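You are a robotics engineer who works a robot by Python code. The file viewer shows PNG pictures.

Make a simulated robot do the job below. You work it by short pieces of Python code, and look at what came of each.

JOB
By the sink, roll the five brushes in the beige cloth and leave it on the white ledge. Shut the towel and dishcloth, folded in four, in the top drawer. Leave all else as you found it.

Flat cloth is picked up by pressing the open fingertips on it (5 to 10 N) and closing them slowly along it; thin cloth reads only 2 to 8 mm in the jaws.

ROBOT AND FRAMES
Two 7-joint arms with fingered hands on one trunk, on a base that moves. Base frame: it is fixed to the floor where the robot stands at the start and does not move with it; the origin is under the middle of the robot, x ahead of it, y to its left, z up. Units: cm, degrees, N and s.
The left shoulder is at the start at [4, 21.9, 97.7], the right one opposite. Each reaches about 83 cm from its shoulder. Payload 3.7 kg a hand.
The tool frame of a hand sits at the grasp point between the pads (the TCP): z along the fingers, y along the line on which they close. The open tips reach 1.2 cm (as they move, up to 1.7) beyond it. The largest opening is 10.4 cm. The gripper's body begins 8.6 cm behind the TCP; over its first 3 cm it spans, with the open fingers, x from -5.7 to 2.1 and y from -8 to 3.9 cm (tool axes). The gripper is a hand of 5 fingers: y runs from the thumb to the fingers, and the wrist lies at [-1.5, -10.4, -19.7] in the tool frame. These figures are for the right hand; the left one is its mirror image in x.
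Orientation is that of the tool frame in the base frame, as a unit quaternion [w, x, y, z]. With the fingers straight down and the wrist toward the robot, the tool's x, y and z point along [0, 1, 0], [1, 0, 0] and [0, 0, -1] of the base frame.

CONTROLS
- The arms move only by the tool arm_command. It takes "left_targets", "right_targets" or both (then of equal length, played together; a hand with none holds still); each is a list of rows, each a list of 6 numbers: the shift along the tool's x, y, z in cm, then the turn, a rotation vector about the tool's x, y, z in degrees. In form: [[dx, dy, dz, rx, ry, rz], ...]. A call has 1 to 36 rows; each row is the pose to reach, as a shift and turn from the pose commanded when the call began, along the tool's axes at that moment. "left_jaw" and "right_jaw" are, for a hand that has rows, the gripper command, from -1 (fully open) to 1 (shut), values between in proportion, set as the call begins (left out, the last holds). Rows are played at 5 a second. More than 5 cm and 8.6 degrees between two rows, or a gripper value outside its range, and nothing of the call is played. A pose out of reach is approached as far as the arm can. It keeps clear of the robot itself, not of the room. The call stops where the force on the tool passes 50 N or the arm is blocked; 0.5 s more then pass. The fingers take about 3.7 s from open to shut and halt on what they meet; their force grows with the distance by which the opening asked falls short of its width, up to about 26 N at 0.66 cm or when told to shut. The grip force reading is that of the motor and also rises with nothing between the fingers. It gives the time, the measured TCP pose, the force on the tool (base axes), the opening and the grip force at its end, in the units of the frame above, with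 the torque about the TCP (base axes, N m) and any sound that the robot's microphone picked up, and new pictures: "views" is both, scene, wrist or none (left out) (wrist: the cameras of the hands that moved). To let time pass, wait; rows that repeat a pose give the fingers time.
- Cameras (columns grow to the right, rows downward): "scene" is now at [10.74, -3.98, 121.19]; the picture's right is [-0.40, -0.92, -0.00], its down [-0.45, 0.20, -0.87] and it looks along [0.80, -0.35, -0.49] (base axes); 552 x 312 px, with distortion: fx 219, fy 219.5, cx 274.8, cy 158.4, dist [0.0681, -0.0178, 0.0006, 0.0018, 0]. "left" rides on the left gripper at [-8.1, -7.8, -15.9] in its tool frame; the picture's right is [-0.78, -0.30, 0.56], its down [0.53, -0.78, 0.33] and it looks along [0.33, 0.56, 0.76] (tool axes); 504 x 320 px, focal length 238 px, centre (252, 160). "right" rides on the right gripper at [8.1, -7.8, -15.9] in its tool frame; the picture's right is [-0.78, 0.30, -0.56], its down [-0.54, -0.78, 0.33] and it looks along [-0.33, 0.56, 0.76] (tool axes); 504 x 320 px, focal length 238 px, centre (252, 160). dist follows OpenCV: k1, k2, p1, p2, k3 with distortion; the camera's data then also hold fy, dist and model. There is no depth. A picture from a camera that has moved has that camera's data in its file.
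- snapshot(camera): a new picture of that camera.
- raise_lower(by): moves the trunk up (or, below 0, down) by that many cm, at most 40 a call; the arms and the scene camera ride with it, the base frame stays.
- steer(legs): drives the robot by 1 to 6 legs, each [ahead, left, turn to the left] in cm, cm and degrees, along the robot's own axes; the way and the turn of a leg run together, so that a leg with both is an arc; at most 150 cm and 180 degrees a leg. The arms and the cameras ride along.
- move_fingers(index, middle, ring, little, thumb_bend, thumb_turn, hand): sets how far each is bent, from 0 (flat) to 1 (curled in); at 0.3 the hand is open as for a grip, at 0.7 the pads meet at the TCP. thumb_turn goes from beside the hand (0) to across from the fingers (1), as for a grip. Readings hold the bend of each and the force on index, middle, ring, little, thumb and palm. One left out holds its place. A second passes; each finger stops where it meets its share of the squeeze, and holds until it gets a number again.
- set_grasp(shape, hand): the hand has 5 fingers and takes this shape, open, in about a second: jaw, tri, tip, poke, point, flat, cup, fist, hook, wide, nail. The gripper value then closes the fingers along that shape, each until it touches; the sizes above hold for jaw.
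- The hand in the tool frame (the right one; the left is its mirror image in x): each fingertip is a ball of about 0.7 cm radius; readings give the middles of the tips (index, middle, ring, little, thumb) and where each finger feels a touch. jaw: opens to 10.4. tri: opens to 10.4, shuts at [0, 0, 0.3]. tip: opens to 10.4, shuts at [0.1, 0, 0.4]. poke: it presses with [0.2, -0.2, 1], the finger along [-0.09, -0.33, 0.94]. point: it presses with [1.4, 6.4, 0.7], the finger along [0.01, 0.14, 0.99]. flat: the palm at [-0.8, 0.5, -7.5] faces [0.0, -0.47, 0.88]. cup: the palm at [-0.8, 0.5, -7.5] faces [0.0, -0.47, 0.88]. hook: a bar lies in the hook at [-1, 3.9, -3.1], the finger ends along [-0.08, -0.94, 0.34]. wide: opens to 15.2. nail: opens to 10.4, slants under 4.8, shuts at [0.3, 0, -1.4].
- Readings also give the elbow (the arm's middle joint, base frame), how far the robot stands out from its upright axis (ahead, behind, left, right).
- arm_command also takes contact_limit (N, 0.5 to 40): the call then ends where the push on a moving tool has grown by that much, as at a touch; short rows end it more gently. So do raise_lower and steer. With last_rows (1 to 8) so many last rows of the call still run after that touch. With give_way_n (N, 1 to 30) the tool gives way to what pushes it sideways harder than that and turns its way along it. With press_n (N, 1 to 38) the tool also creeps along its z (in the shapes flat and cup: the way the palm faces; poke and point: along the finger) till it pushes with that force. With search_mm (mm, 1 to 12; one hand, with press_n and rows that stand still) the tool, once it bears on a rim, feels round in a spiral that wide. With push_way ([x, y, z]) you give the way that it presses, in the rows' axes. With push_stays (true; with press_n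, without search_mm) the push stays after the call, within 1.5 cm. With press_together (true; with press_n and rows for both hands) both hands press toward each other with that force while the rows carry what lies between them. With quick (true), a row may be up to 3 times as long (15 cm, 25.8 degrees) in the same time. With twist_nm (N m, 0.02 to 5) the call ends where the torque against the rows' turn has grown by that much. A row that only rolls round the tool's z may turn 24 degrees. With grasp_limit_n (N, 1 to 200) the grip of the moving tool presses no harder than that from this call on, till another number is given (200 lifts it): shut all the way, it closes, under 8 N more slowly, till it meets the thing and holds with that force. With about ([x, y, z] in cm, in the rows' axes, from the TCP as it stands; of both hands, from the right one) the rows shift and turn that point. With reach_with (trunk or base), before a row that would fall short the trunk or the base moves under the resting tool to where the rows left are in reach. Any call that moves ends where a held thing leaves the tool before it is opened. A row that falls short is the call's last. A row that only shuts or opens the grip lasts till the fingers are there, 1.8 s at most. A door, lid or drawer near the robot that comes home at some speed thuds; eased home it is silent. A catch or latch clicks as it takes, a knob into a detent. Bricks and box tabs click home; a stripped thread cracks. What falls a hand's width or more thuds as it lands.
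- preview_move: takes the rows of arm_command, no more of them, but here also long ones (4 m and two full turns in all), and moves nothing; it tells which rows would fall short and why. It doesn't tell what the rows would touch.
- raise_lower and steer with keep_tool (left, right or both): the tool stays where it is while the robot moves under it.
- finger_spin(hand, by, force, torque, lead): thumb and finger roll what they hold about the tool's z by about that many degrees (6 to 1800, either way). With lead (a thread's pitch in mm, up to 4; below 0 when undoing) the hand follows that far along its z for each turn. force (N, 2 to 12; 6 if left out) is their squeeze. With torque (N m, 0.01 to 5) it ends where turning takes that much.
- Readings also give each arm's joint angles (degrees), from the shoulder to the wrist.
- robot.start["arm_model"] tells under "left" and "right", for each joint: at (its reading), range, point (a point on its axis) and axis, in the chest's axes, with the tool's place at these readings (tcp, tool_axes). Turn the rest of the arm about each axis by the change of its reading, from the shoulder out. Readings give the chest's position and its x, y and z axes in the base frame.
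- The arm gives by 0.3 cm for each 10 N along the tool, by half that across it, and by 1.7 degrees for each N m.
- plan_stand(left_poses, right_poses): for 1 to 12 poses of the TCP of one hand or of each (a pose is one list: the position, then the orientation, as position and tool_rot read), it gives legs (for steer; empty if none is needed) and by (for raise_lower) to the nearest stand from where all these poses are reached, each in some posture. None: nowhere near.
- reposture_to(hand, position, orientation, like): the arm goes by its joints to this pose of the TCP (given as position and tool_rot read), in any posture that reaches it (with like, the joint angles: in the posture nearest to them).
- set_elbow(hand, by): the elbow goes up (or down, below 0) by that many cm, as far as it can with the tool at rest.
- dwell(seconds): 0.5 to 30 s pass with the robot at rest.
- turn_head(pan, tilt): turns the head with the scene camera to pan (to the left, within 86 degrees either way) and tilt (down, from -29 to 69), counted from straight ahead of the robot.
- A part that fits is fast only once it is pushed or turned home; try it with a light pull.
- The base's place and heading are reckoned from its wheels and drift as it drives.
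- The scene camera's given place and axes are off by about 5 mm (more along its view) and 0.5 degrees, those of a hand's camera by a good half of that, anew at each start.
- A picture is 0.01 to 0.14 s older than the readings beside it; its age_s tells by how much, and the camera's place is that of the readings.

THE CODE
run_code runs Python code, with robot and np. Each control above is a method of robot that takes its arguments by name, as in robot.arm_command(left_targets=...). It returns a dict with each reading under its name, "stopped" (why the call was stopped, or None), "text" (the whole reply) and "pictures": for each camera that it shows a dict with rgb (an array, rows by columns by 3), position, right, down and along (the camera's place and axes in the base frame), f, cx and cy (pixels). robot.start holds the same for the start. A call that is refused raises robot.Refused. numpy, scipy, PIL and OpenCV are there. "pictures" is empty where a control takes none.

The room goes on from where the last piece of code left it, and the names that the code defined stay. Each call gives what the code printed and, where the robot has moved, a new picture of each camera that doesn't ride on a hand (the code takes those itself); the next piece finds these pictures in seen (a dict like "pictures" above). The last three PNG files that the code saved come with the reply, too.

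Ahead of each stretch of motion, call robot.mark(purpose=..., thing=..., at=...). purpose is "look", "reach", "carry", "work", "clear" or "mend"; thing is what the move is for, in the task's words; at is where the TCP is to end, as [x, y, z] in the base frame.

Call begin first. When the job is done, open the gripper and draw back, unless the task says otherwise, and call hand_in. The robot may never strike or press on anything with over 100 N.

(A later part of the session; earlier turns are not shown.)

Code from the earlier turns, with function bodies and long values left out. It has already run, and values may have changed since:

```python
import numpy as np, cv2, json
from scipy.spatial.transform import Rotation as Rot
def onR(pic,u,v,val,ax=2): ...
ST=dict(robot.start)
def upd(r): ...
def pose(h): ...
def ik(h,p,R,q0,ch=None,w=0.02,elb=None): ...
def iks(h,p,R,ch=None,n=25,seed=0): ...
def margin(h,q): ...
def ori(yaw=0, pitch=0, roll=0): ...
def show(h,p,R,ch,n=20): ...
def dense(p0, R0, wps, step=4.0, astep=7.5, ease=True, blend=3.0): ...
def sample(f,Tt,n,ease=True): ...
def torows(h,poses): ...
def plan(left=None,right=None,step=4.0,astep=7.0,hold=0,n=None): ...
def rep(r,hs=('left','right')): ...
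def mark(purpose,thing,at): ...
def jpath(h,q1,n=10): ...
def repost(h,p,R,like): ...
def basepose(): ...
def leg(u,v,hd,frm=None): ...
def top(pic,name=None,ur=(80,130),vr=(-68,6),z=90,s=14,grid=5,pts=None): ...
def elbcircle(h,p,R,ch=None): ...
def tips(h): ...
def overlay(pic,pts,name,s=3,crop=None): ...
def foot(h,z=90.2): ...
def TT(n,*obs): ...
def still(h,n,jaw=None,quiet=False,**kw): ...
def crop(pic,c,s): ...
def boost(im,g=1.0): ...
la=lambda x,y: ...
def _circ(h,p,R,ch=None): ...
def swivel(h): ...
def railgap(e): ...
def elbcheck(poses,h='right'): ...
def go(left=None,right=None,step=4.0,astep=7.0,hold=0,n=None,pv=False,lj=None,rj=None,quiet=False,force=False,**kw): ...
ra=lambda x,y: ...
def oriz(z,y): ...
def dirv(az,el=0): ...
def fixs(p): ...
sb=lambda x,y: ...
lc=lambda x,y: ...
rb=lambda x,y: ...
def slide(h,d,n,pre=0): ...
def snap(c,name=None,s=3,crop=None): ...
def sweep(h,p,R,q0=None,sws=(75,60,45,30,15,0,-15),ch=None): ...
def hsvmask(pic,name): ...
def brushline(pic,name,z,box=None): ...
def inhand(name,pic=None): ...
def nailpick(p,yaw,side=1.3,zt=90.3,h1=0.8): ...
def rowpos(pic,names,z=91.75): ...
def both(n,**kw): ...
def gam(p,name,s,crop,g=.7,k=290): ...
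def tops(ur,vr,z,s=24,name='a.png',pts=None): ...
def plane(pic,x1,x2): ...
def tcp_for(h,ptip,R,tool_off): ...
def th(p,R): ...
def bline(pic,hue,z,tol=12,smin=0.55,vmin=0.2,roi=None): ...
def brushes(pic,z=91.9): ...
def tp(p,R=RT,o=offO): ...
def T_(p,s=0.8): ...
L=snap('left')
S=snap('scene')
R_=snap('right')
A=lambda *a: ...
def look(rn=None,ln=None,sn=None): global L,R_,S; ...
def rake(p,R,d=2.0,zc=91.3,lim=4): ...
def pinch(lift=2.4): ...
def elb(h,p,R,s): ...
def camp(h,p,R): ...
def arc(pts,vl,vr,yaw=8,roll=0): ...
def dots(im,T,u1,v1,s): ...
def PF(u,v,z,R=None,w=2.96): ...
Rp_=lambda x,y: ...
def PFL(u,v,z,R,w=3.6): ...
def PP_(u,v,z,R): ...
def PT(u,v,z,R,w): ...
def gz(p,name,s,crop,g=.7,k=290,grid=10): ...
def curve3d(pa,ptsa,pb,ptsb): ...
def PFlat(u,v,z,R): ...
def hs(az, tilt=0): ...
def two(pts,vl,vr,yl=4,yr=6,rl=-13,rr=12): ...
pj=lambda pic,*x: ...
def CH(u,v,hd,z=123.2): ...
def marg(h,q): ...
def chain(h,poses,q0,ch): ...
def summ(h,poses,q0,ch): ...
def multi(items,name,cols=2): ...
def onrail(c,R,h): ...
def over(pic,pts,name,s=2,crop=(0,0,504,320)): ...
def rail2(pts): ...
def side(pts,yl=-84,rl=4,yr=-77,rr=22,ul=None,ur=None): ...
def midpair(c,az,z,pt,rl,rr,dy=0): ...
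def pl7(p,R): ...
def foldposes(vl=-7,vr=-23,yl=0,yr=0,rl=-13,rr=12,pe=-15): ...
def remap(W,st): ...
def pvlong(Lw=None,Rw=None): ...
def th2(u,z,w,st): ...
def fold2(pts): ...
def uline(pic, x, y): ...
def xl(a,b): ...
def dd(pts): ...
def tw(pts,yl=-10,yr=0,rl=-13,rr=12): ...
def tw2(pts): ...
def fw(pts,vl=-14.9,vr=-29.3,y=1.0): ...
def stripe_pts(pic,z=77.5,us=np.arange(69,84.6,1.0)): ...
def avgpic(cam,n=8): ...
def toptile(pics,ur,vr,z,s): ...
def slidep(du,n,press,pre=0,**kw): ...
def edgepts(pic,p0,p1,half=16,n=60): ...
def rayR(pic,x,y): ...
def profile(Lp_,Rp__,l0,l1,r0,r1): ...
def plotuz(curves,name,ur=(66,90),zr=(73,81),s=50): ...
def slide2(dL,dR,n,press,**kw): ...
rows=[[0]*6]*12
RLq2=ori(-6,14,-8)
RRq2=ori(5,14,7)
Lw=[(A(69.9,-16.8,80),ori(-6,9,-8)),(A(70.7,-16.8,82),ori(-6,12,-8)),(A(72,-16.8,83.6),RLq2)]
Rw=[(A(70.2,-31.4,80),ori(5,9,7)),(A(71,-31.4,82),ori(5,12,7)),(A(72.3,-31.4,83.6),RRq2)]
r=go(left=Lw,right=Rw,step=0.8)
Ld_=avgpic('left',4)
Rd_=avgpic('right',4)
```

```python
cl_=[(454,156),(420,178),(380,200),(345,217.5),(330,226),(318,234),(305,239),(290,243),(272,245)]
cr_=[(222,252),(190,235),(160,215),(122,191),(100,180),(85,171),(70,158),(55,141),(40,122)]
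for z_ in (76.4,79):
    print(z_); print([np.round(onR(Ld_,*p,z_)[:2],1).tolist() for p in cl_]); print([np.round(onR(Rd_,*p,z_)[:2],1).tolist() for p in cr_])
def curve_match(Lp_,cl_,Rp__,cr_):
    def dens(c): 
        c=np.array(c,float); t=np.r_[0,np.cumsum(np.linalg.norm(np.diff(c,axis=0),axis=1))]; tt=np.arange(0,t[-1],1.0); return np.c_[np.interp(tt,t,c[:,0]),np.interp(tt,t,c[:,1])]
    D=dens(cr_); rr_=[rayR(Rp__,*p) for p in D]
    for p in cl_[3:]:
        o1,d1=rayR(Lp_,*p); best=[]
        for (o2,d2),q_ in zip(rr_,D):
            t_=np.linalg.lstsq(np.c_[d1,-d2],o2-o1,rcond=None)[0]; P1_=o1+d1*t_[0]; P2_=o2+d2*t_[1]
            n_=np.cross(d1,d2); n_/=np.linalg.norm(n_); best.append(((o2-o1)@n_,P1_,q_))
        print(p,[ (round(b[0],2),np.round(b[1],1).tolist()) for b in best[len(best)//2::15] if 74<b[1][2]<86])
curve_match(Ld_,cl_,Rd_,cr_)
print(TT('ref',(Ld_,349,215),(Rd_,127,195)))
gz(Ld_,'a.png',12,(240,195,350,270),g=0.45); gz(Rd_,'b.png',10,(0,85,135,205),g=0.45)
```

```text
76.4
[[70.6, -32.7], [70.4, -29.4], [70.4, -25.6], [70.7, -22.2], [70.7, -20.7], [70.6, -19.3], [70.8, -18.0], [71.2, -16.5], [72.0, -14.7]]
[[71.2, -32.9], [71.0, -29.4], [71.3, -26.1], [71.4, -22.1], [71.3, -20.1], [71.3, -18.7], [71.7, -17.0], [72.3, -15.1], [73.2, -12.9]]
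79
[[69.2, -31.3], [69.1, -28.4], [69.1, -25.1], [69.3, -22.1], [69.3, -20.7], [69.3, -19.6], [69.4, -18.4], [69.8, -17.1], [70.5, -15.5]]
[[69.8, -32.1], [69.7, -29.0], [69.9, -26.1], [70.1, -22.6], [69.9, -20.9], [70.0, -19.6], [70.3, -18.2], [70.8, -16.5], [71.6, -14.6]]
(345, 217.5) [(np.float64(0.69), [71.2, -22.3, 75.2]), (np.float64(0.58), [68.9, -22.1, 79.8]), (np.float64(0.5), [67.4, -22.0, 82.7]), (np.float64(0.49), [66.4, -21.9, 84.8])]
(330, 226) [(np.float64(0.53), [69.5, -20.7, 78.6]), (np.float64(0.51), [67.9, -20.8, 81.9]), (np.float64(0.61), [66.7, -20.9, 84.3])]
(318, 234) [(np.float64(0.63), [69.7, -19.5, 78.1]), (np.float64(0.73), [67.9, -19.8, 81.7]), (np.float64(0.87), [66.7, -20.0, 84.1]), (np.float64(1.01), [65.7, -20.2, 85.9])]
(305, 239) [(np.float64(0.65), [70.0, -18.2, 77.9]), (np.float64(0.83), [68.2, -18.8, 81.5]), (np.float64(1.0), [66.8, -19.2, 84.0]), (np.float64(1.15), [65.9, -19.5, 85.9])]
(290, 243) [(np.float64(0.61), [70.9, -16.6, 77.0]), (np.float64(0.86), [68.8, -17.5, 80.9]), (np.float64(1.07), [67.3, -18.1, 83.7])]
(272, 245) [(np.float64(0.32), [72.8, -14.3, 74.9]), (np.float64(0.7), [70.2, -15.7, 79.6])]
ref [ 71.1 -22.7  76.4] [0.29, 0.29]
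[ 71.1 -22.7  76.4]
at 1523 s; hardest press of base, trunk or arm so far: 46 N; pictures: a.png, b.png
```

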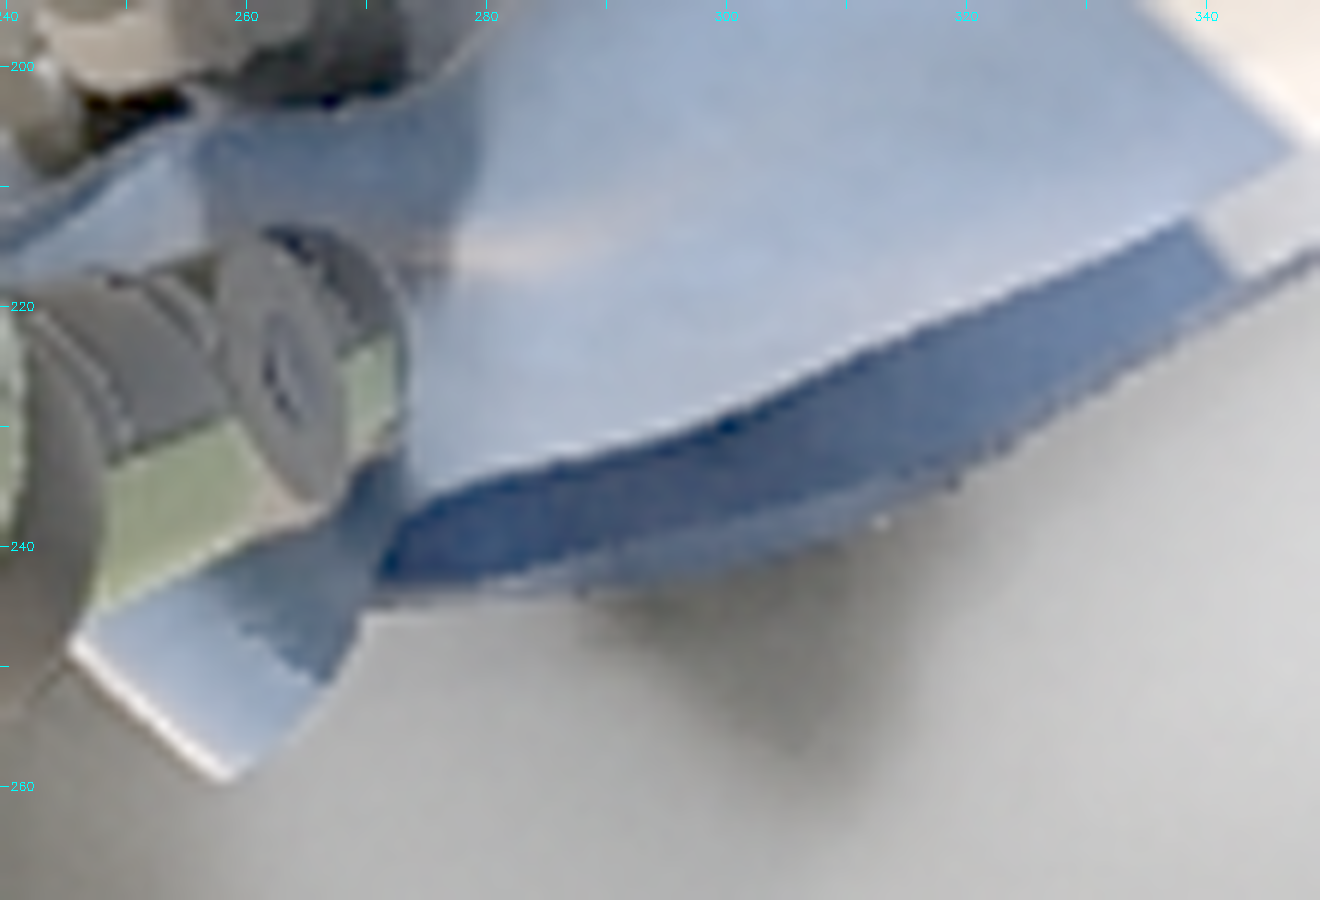

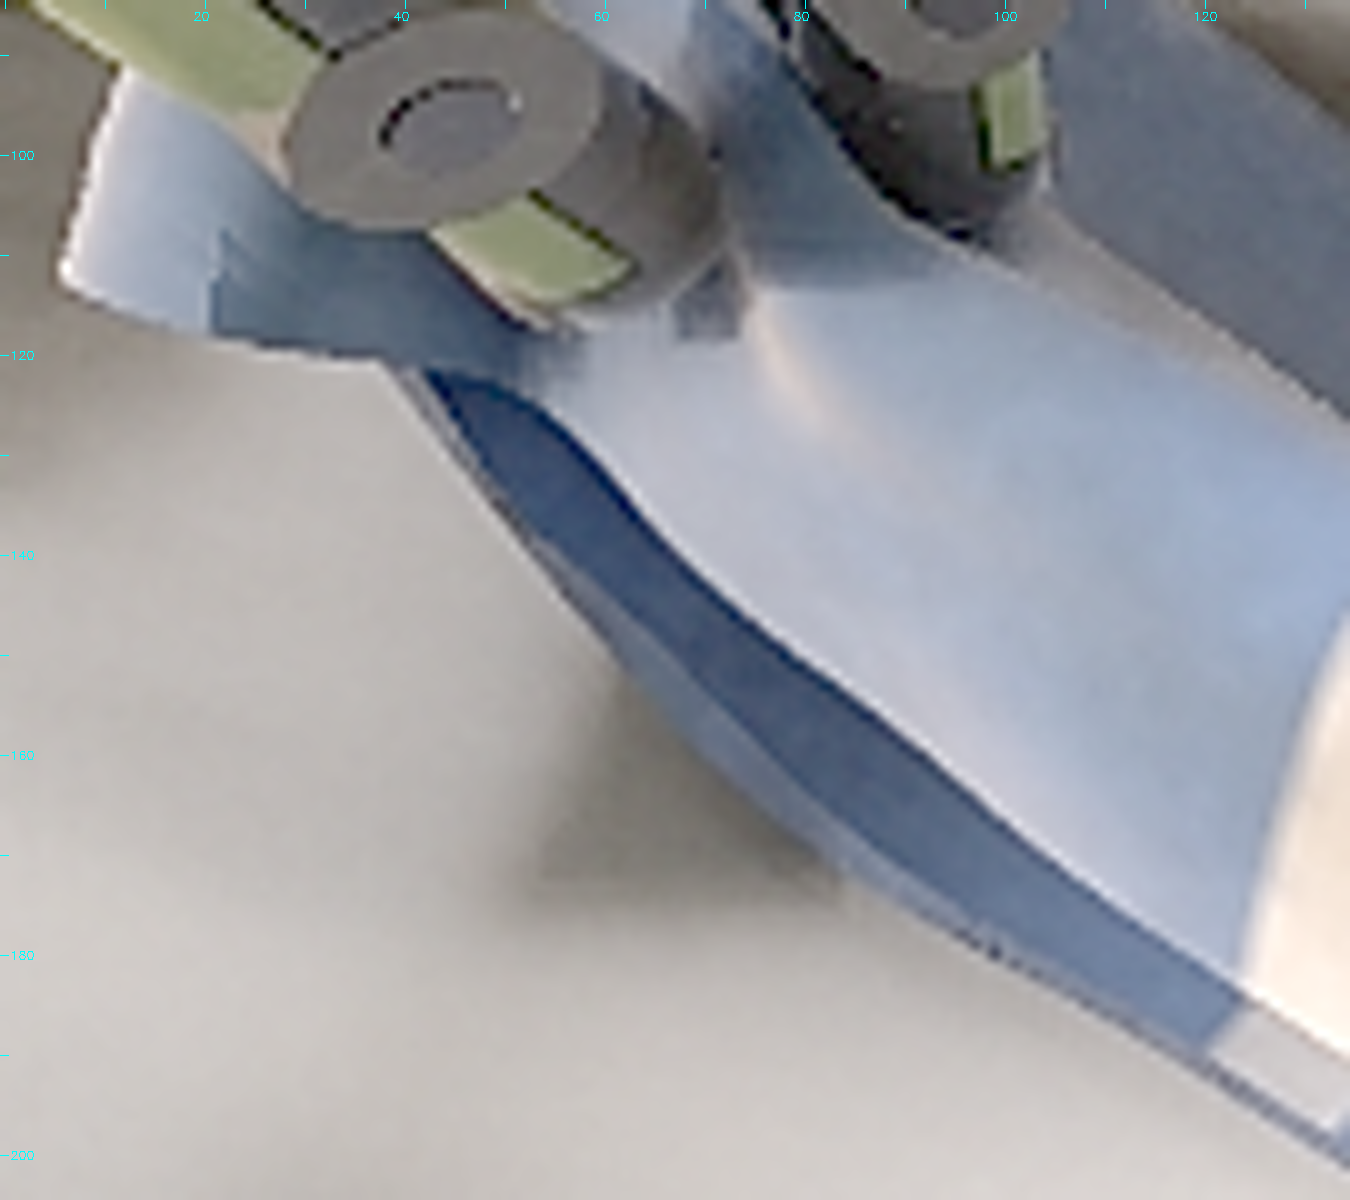

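```python
mark('mend','towel',A(75,-31.4,85.5))
Lw=[(A(74.8,-16.7,85.6),ori(-6,17,-8))]
Rw=[(A(75,-31.4,85.6),ori(5,17,7))]
r=go(left=Lw,right=Rw,step=0.8)
Le_=avgpic('left',3); Re_=avgpic('right',3); look()
gz(Le_,'a.png',4,(215,70,490,310),g=0.6); gz(Re_,'b.png',4,(0,55,290,310),g=0.6); gz(S,'c.png',6,(265,165,425,290))
```

```text
t 1525.0 stopped: None
  left [ 74.8 -16.6  85.6] z [0.27, -0.17, -0.95] yaw -6 F [-1.9 -0.5 -0.5] w 0.1 gf 10.8 ff [0.1, 0.0, 0.0, 0.0, 0.0, 0.1] elb [ 52.8  17.8 104.4] q [ 53.  -7. -87.  72.  -1. -68.  88.]
  right [ 75.  -31.4  85.6] z [0.28, 0.15, -0.95] yaw 5 F [-0.3  0.5  0.3] w 0.48 gf 11.3 ff [0.0, 0.0, 0.0, 0.1, 0.0, 0.1] elb [ 32.7 -28.2  92.8] q [   6.   14.   19.  101. -143.   62.  158.]
at 1525 s; hardest press of base, trunk or arm so far: 46 N; pictures: scene, a.png, b.png, c.png
```

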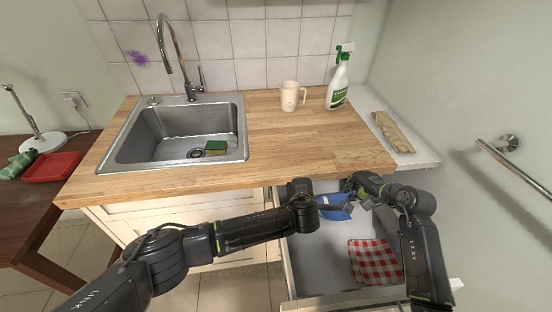

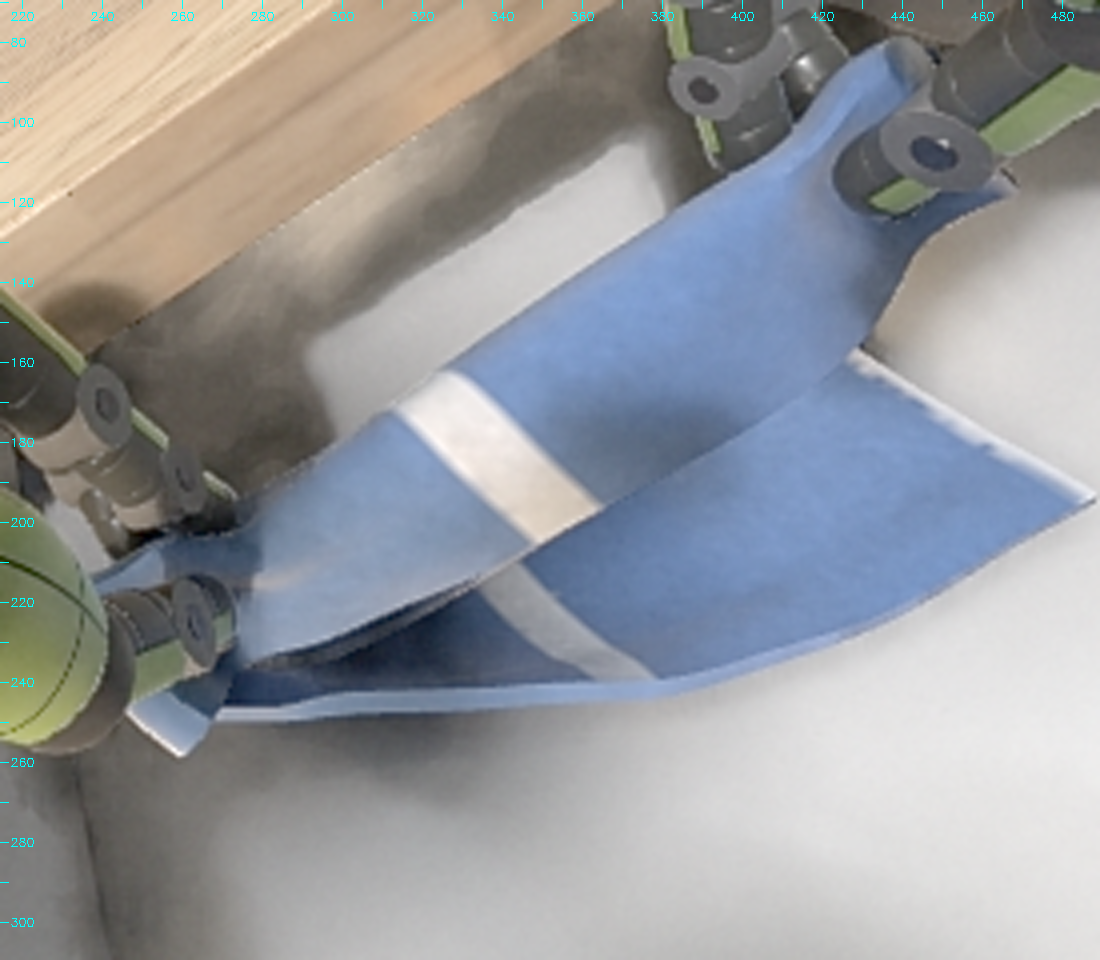

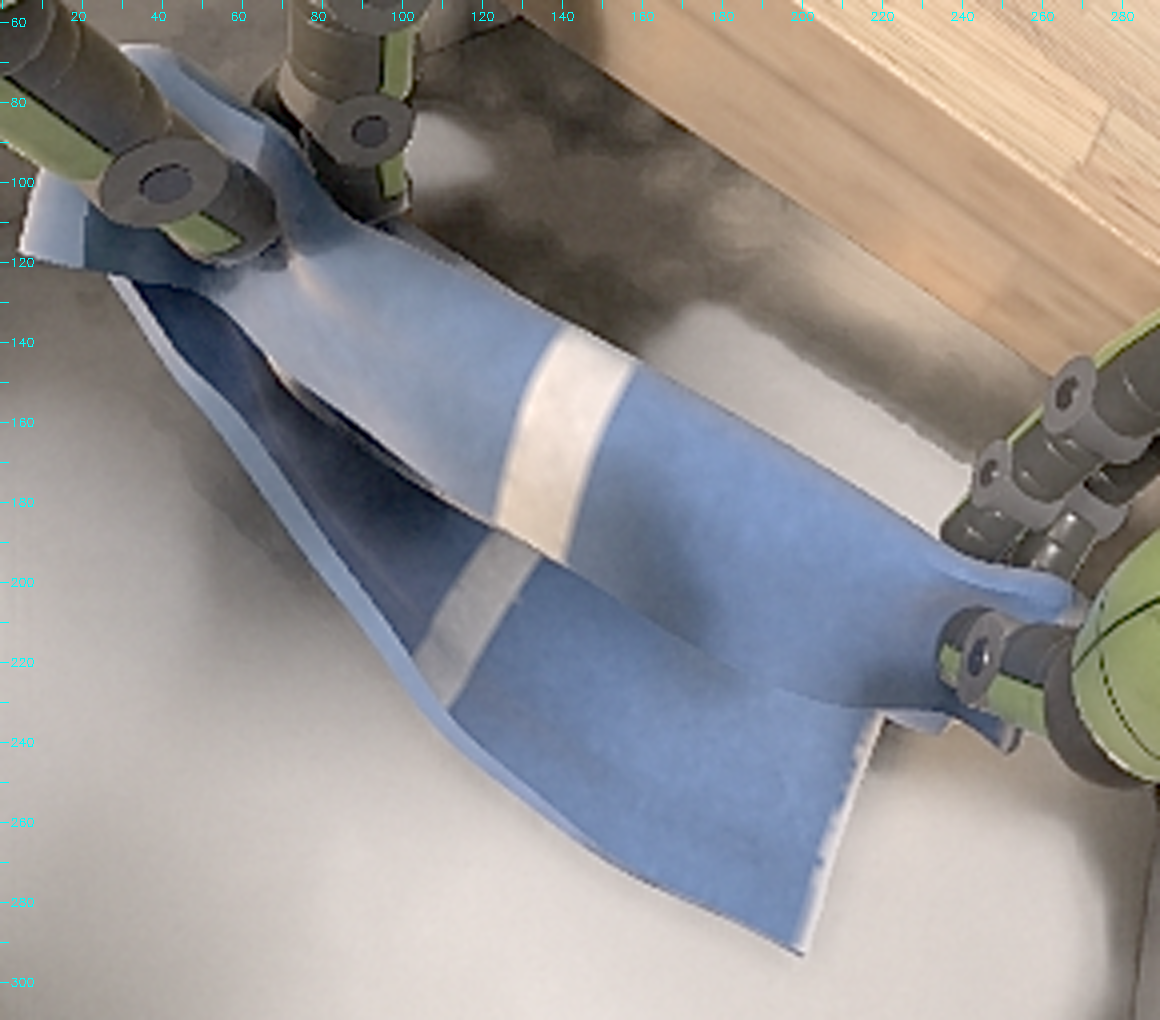

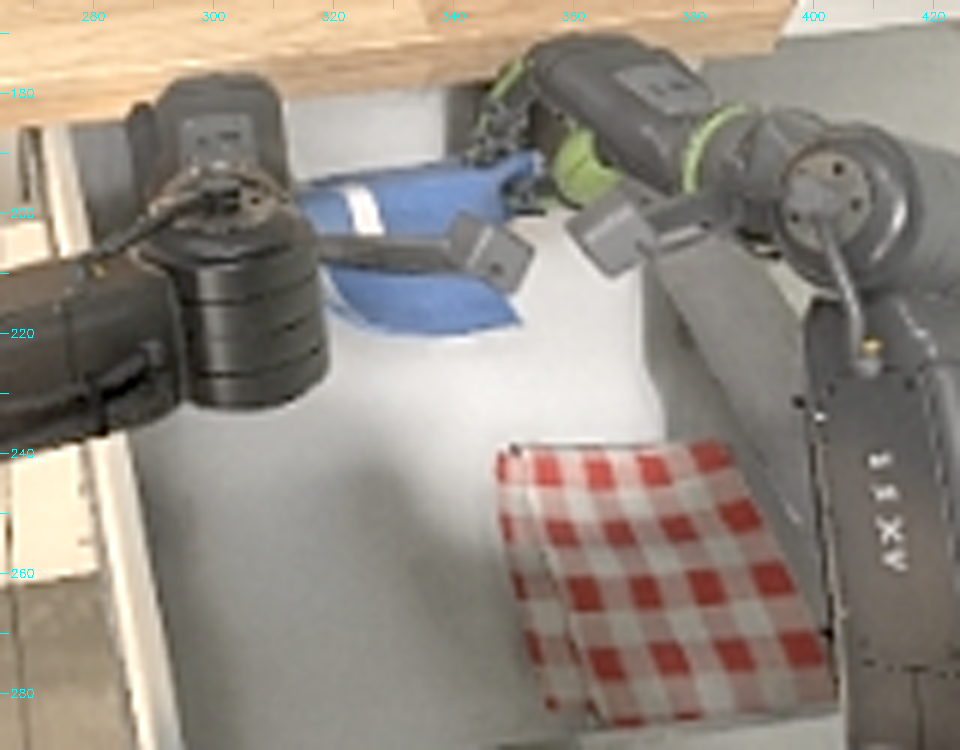

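```python
print(TT('low cornerR',(Le_,488,194),(Re_,200,293)))
print(TT('low stripe',(Le_,371,239),(Re_,107,225)))
mark('mend','towel',A(69.6,-16.6,78.6))
Lw=[(A(72,-16.6,83.2),ori(-6,14,-8)),(A(70.4,-16.6,81),ori(-6,10,-8)),(A(69.6,-16.6,78.7),ori(-6,7,-8))]
Rw=[(A(72.2,-31.4,83.2),ori(5,14,7)),(A(70.8,-31.4,81.2),ori(5,11,7)),(A(70.2,-31.4,80.0),ori(5,9,7))]
r=go(left=Lw,right=Rw,step=0.9)
look(); gz(L,'a.png',2,(0,0,504,320)); gz(R_,'b.png',2,(0,0,504,320)); gz(S,'c.png',6,(265,165,425,290))
```

```text
low cornerR [ 71.1 -32.9  76.1] [0.22, 0.22]
[ 71.1 -32.9  76.1]
low stripe [ 71.5 -22.9  78.5] [0.26, 0.26]
[ 71.5 -22.9  78.5]
t 1527.7 stopped: None
  left [ 69.6 -16.6  78.7] z [0.11, -0.15, -0.98] yaw -6 F [-1.4 -1.4  1.1] w 0.06 gf 10.8 ff [0.1, 0.0, 0.1, 0.1, 0.1, 0.1] elb [ 50.6  17.1 101.9] q [ 47.  -8. -88.  69.   3. -67.  88.]
  right [ 70.3 -31.4  80. ] z [0.15, 0.13, -0.98] yaw 5 F [-0.5  1.7 -0.1] w 0.46 gf 10.8 ff [0.0, 0.0, 0.0, 0.1, 0.0, 0.0] elb [ 29.3 -28.   92.3] q [  -0.   13.   18.  101. -144.   63.  159.]
at 1528 s; hardest press of base, trunk or arm so far: 46 N; pictures: scene, a.png, b.png, c.png
```

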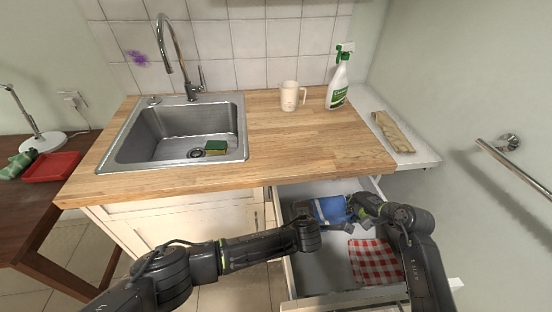

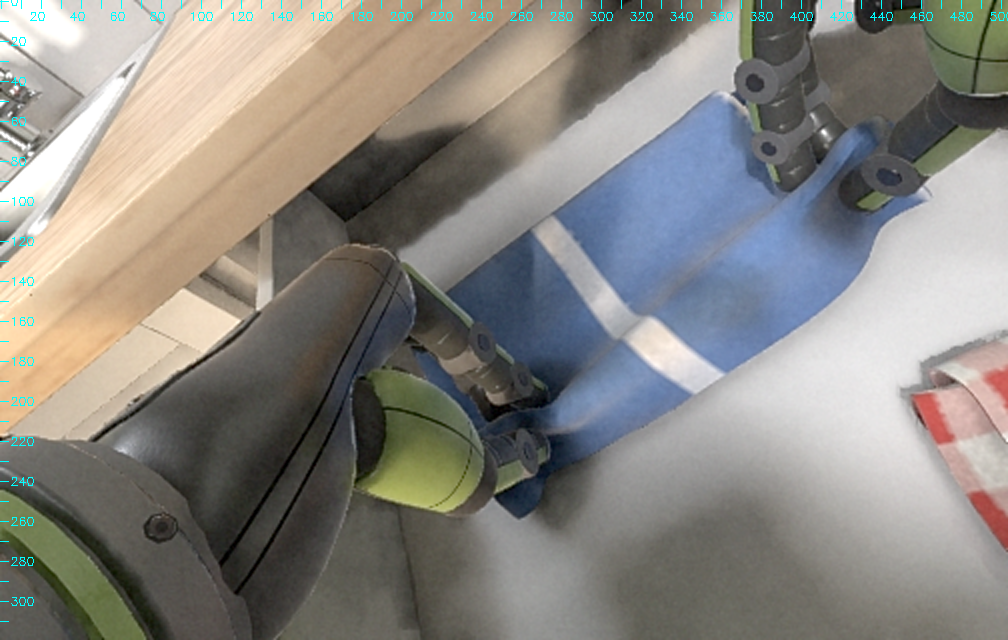

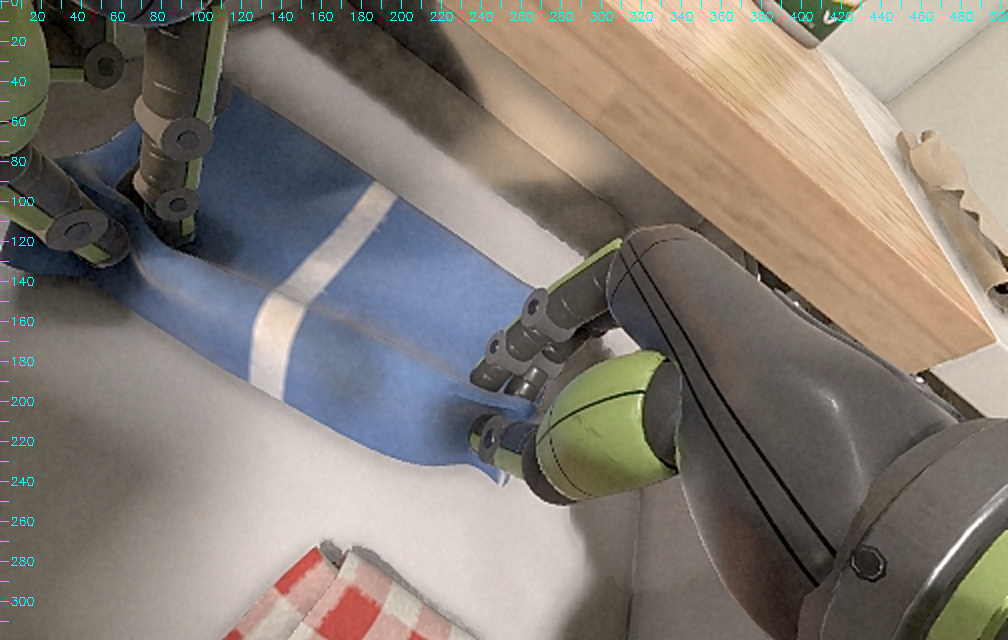

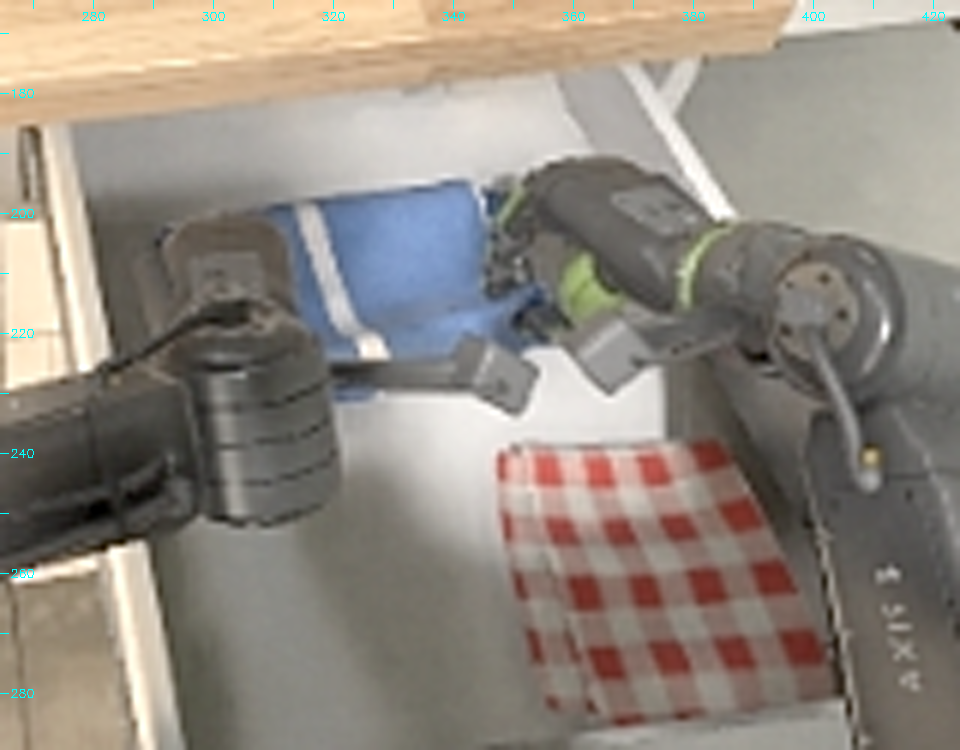

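```python
RLd=ori(-40,6,-4)
print(pvlong([(A(69.6,-16.6,79.5),ori(-6,7,-8)),(A(68.6,-16.4,81),RLd),(A(68.6,-16.4,77.7),RLd),(A(75,-16.4,85),ori(-40,12,2))],None))
mark('mend','towel',A(68.8,-16.4,81))
p0_,R0h=pose('left')
r=go(left=[(p0_+A(0,0,0.2),R0h)],n=6,lj=0.22,quiet=True)
r=go(left=[(A(69.4,-16.6,80.6),ori(-12,7,-7)),(A(68.8,-16.4,81.2),RLd)],step=1.5,astep=7)
look(); gz(L,'a.png',2,(0,0,504,320)); gz(R_,'b.png',2,(0,0,504,320)); gz(S,'c.png',6,(265,165,425,290))
```

```text
every row is in reach
left fingertips at the last pose, as now bent (base frame): [[71.3, -28.4, 84.6], [72.8, -27.5, 84.9], [72.2, -24.7, 91.4], [73.0, -23.7, 92.0], [70.8, -26.5, 84.3]]
t 1531.5 stopped: None
  left [ 68.8 -16.4  81.3] z [0.03, -0.13, -0.99] yaw -40 F [-1.7  0.4  0.4] w 4.12 gf 0.0 ff [0.0, 0.0, 0.0, 0.1, 0.1, 0.0] elb [ 54.4  22.  105.8] q [ 57.   1. -93.  77.  26. -47.  57.]
at 1531 s; hardest press of base, trunk or arm so far: 46 N; pictures: scene, a.png, b.png, c.png
```

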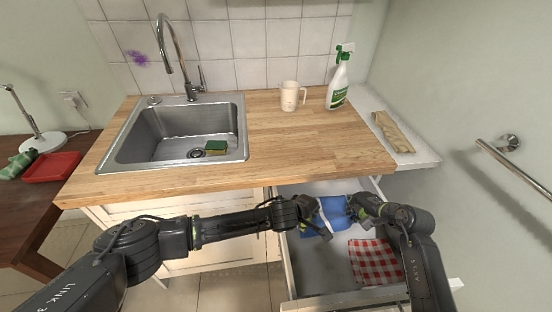

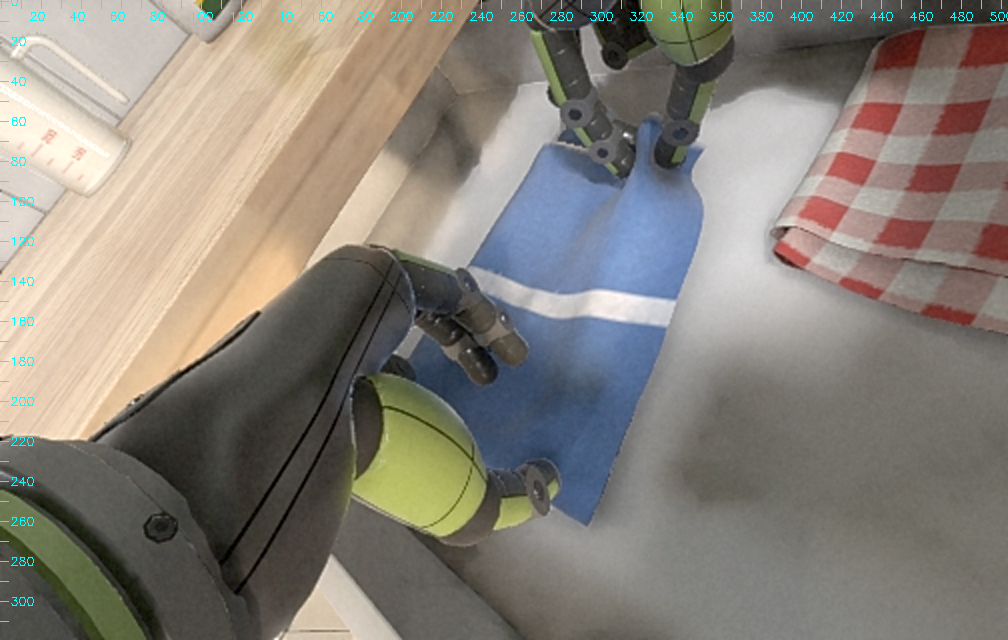

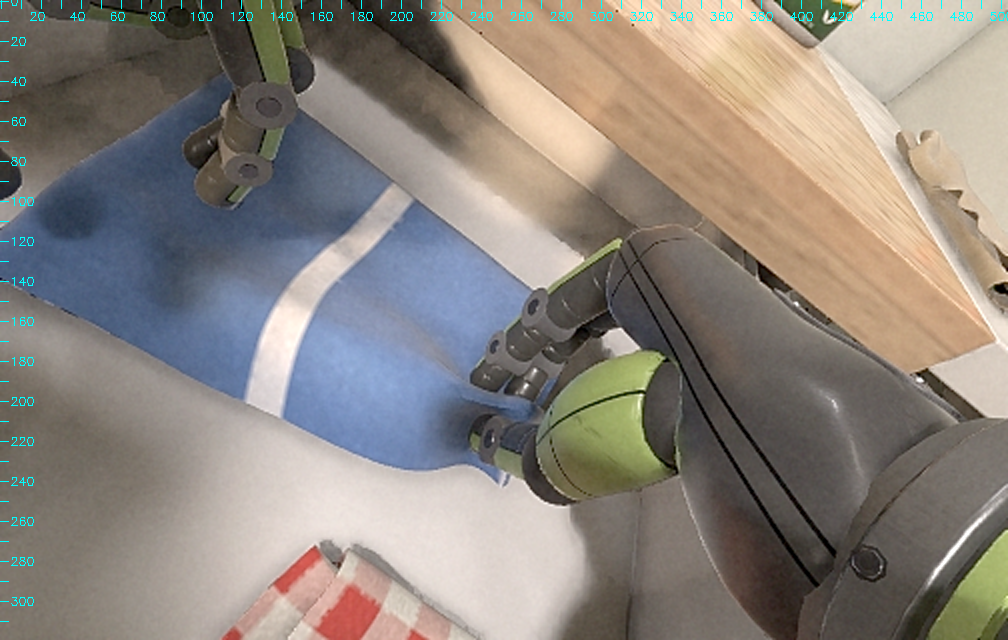

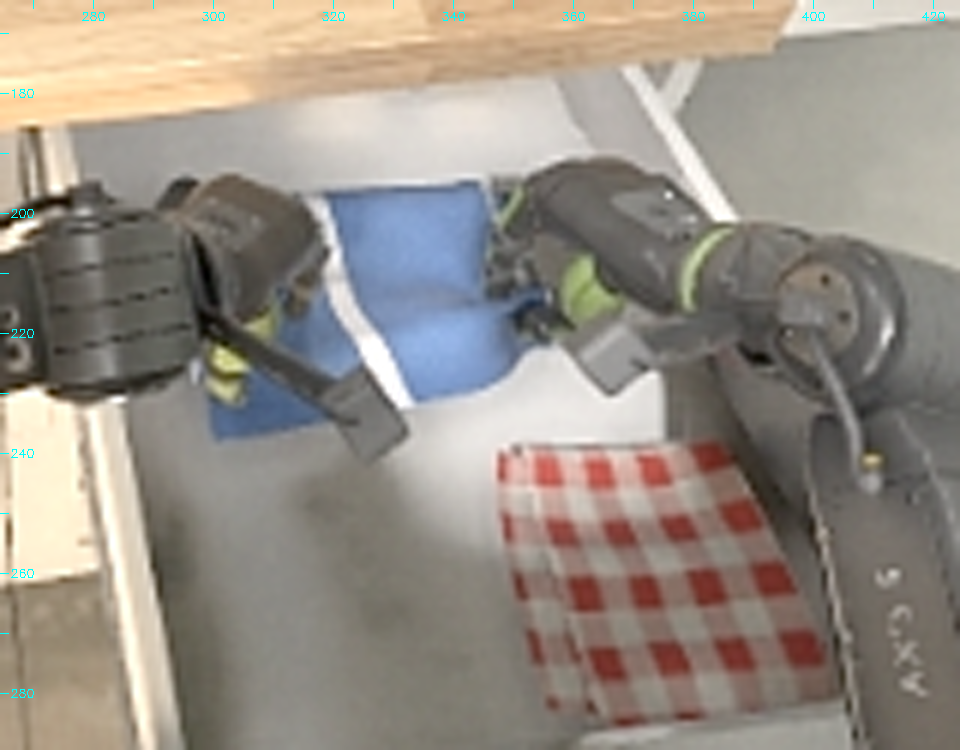

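```python
print(TT('cornerL',(L,294,262),(S,300,237.7)))
print([np.round(onR(L,*p,76.7),1).tolist() for p in [(294,262),(305,235),(320,200),(335,160),(277,253)]])
print([np.round(onR(R_,*p,77),1).tolist() for p in [(0,115),(50,82),(110,40),(0,140),(60,170),(130,204)]])
print(TT('fold',(L,234,134),(R_,201,95),(S,317.5,196.7)))
print(TT('free',(L,335,156),(R_,131,204),(S,331.5,232)))
print(tips('left')[[0,1,4]])
```

```text
cornerL [ 66.8 -13.6  74.9] [0.21, 0.21]
[ 66.8 -13.6  74.9]
[[65.8, -13.8, 76.7], [65.9, -16.2, 76.7], [66.0, -19.6, 76.7], [66.3, -23.6, 76.7], [67.6, -13.7, 76.7]]
[[67.4, -13.6, 77.0], [71.9, -13.0, 77.0], [80.4, -11.8, 77.0], [66.0, -15.0, 77.0], [66.2, -18.9, 77.0], [66.5, -23.9, 77.0]]
fold [ 79.3 -22.9  78.6] [0.52, 0.25, 0.29]
[ 79.3 -22.9  78.6]
free [ 66.6 -23.9  76.8] [0.15, 0.03, 0.13]
[ 66.6 -23.9  76.8]
[[ 70.4 -18.9  81.3]
 [ 71.5 -17.5  81.1]
 [ 66.7 -14.7  80.7]]
at 1531 s; hardest press of base, trunk or arm so far: 46 N; pictures: none, as the robot has not moved
```

```python
RLd=ori(-60,3,6)
def lean(R,deg): return Rot.from_euler('y',-deg,degrees=True).as_matrix()@R
print(pvlong([(A(68.1,-17.3,80),RLd),(A(68.1,-17.3,77.6),RLd),(A(72,-18.5,84),lean(RLd,15)),(A(75,-18.5,85),lean(RLd,25)),(A(74.5,-18.5,79),lean(RLd,25))],None))
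mark('mend','towel',A(68.1,-17.3,77.6))
r=go(left=[(A(68.2,-17.1,80),RLd),(A(68.1,-17.3,78.0),RLd)],step=1.0,astep=7,quiet=True)
r=robot.arm_command(left_targets=[[0]*6]*9,press_n=6); upd(r); rep(r)
print(tips('left')[[0,1,4]])
look(); gz(L,'a.png',2,(0,0,504,320)); gz(R_,'b.png',2,(0,0,504,320))
```

```text
every row is in reach
left fingertips at the last pose, as now bent (base frame): [[71.2, -32.5, 78.9], [72.7, -31.7, 79.7], [69.8, -27.6, 84.6], [70.4, -26.9, 85.6], [70.3, -27.0, 78.0]]
t 1535.7 stopped: None
  left [ 68.2 -17.4  77.7] z [0.12, 0.01, -0.99] yaw -60 F [-2.   1.4  6. ] w 3.92 gf 0.1 ff [0.0, 0.0, 0.0, 0.0, 0.0, 0.1] elb [ 53.4  19.4 104.8] q [ 54.  -4. -93.  67.  33. -41.  27.]
  right [ 70.2 -31.4  80. ] z [0.15, 0.14, -0.98] yaw 5 F [ 0.   0.  -0.1] w 0.46 gf 11.1 ff [0.0, 0.1, 0.0, 0.1, 0.0, 0.0] elb [ 29.3 -28.   92.4] q [  -0.   13.   18.  100. -144.   62.  158.]
[[ 68.9 -20.1  77.3]
 [ 70.5 -19.3  77.6]
 [ 66.9 -15.   77.3]]
at 1536 s; hardest press of base, trunk or arm so far: 46 N; pictures: scene, a.png, b.png
```

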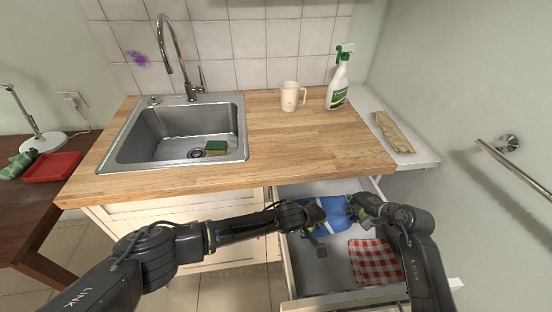

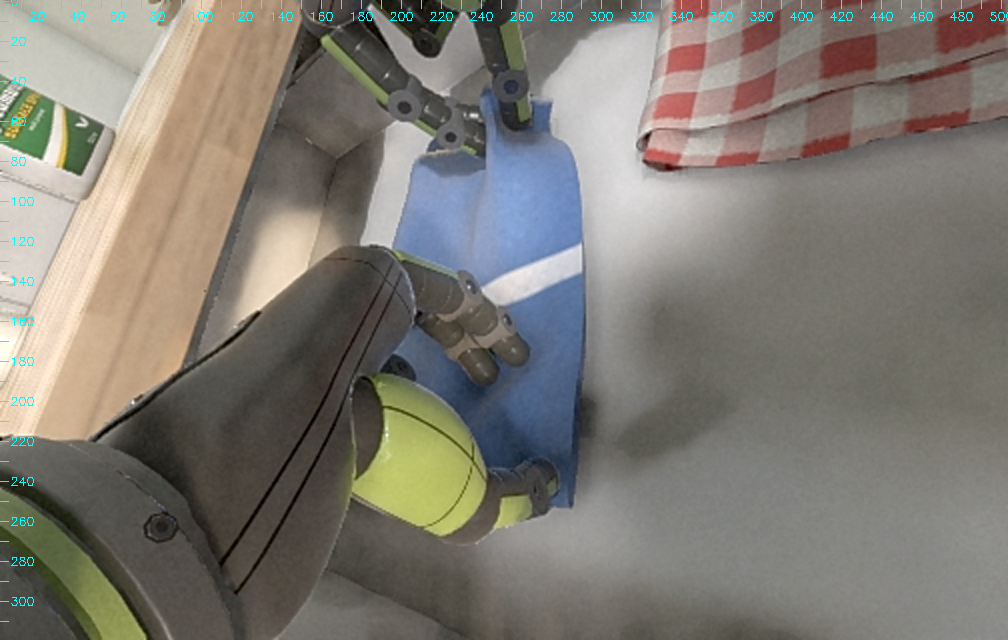

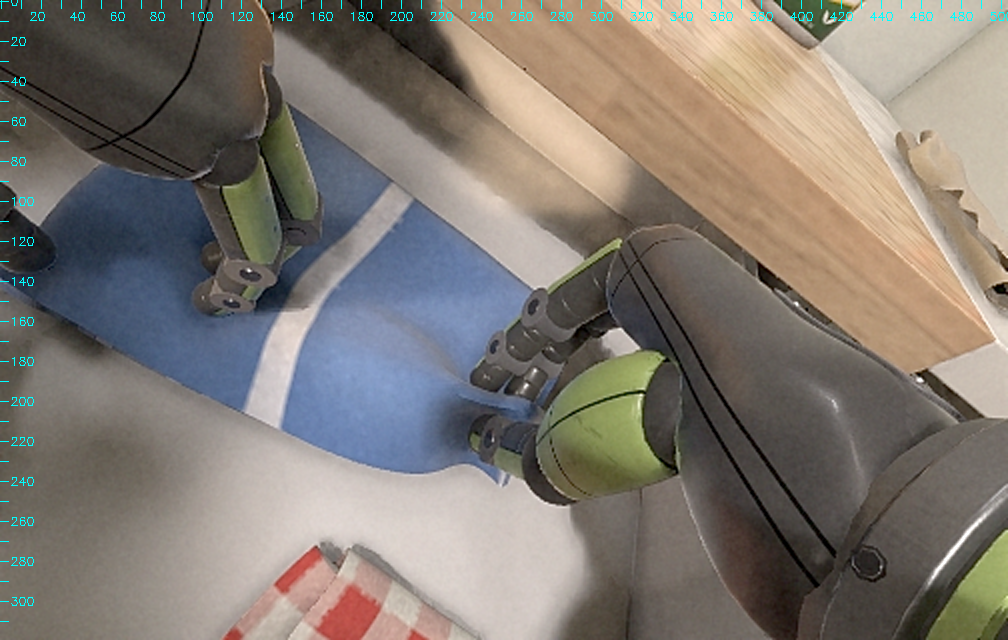

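```python
rows=[[0,min(1.3,0.2*k),0,0,0,0] for k in range(12)]
r=robot.arm_command(left_targets=rows,press_n=6,left_jaw=1,grasp_limit_n=11); upd(r); rep(r)
print(tips('left')[[0,1,4]])
look(); gz(L,'a.png',2,(0,0,504,320))
pl_,Rl_=pose('left'); pr_,Rr_=pose('right')
if ST['left_grip_width']>-1:
    Lw=[(pl_+A(0.3,0,2.3),lean(RLd,3)),(pl_+A(1.3,0,4.6),lean(RLd,8))]
    Rw=[(pr_+A(0.3,0,1.0),ori(5,10,7)),(pr_+A(1.3,0,2.6),ori(5,13,7))]
    mark('mend','towel',Rw[-1][0])
    r=go(left=Lw,right=Rw,step=0.8)
    look(); gz(L,'b.png',2,(0,0,504,320)); gz(R_,'c.png',2,(0,0,504,320))
```

```text
t 1540.5 stopped: None
  left [ 68.9 -18.5  77.7] z [0.12, 0.01, -0.99] yaw -60 F [-2.6  1.9  6.9] w 0.22 gf 11.4 ff [0.2, 0.0, 0.0, 0.0, 0.0, 0.0] elb [ 53.3  18.  105. ] q [ 55.  -7. -93.  62.  35. -40.  25.]
  right [ 70.2 -31.4  80. ] z [0.15, 0.14, -0.98] yaw 5 F [-0.1 -0.5 -0.1] w 0.46 gf 11.2 ff [0.0, 0.0, 0.0, 0.1, 0.0, 0.0] elb [ 29.3 -28.   92.4] q [  -0.   13.   18.  100. -144.   62.  158.]
[[ 68.7 -20.   77.2]
 [ 70.5 -19.2  77.3]
 [ 68.7 -17.9  77.5]]
t 1542.4 stopped: None
  left [ 70.2 -18.4  82. ] z [0.25, 0.01, -0.97] yaw -61 F [-1.7  0.6 -0.2] w 0.2 gf 11.3 ff [0.1, 0.0, 0.0, 0.0, 0.0, 0.1] elb [ 54.1  19.3 105.8] q [ 57.  -4. -91.  72.  25. -46.  30.]
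  right [ 71.6 -31.4  82.6] z [0.21, 0.14, -0.97] yaw 5 F [-0.1 -0.2  0. ] w 0.46 gf 10.6 ff [0.1, 0.0, 0.1, 0.1, 0.2, 0.0] elb [ 30.  -28.1  92.5] q [   1.   13.   19.  103. -143.   63.  158.]
at 1543 s; hardest press of base, trunk or arm so far: 46 N; pictures: scene, a.png, b.png, c.png
```

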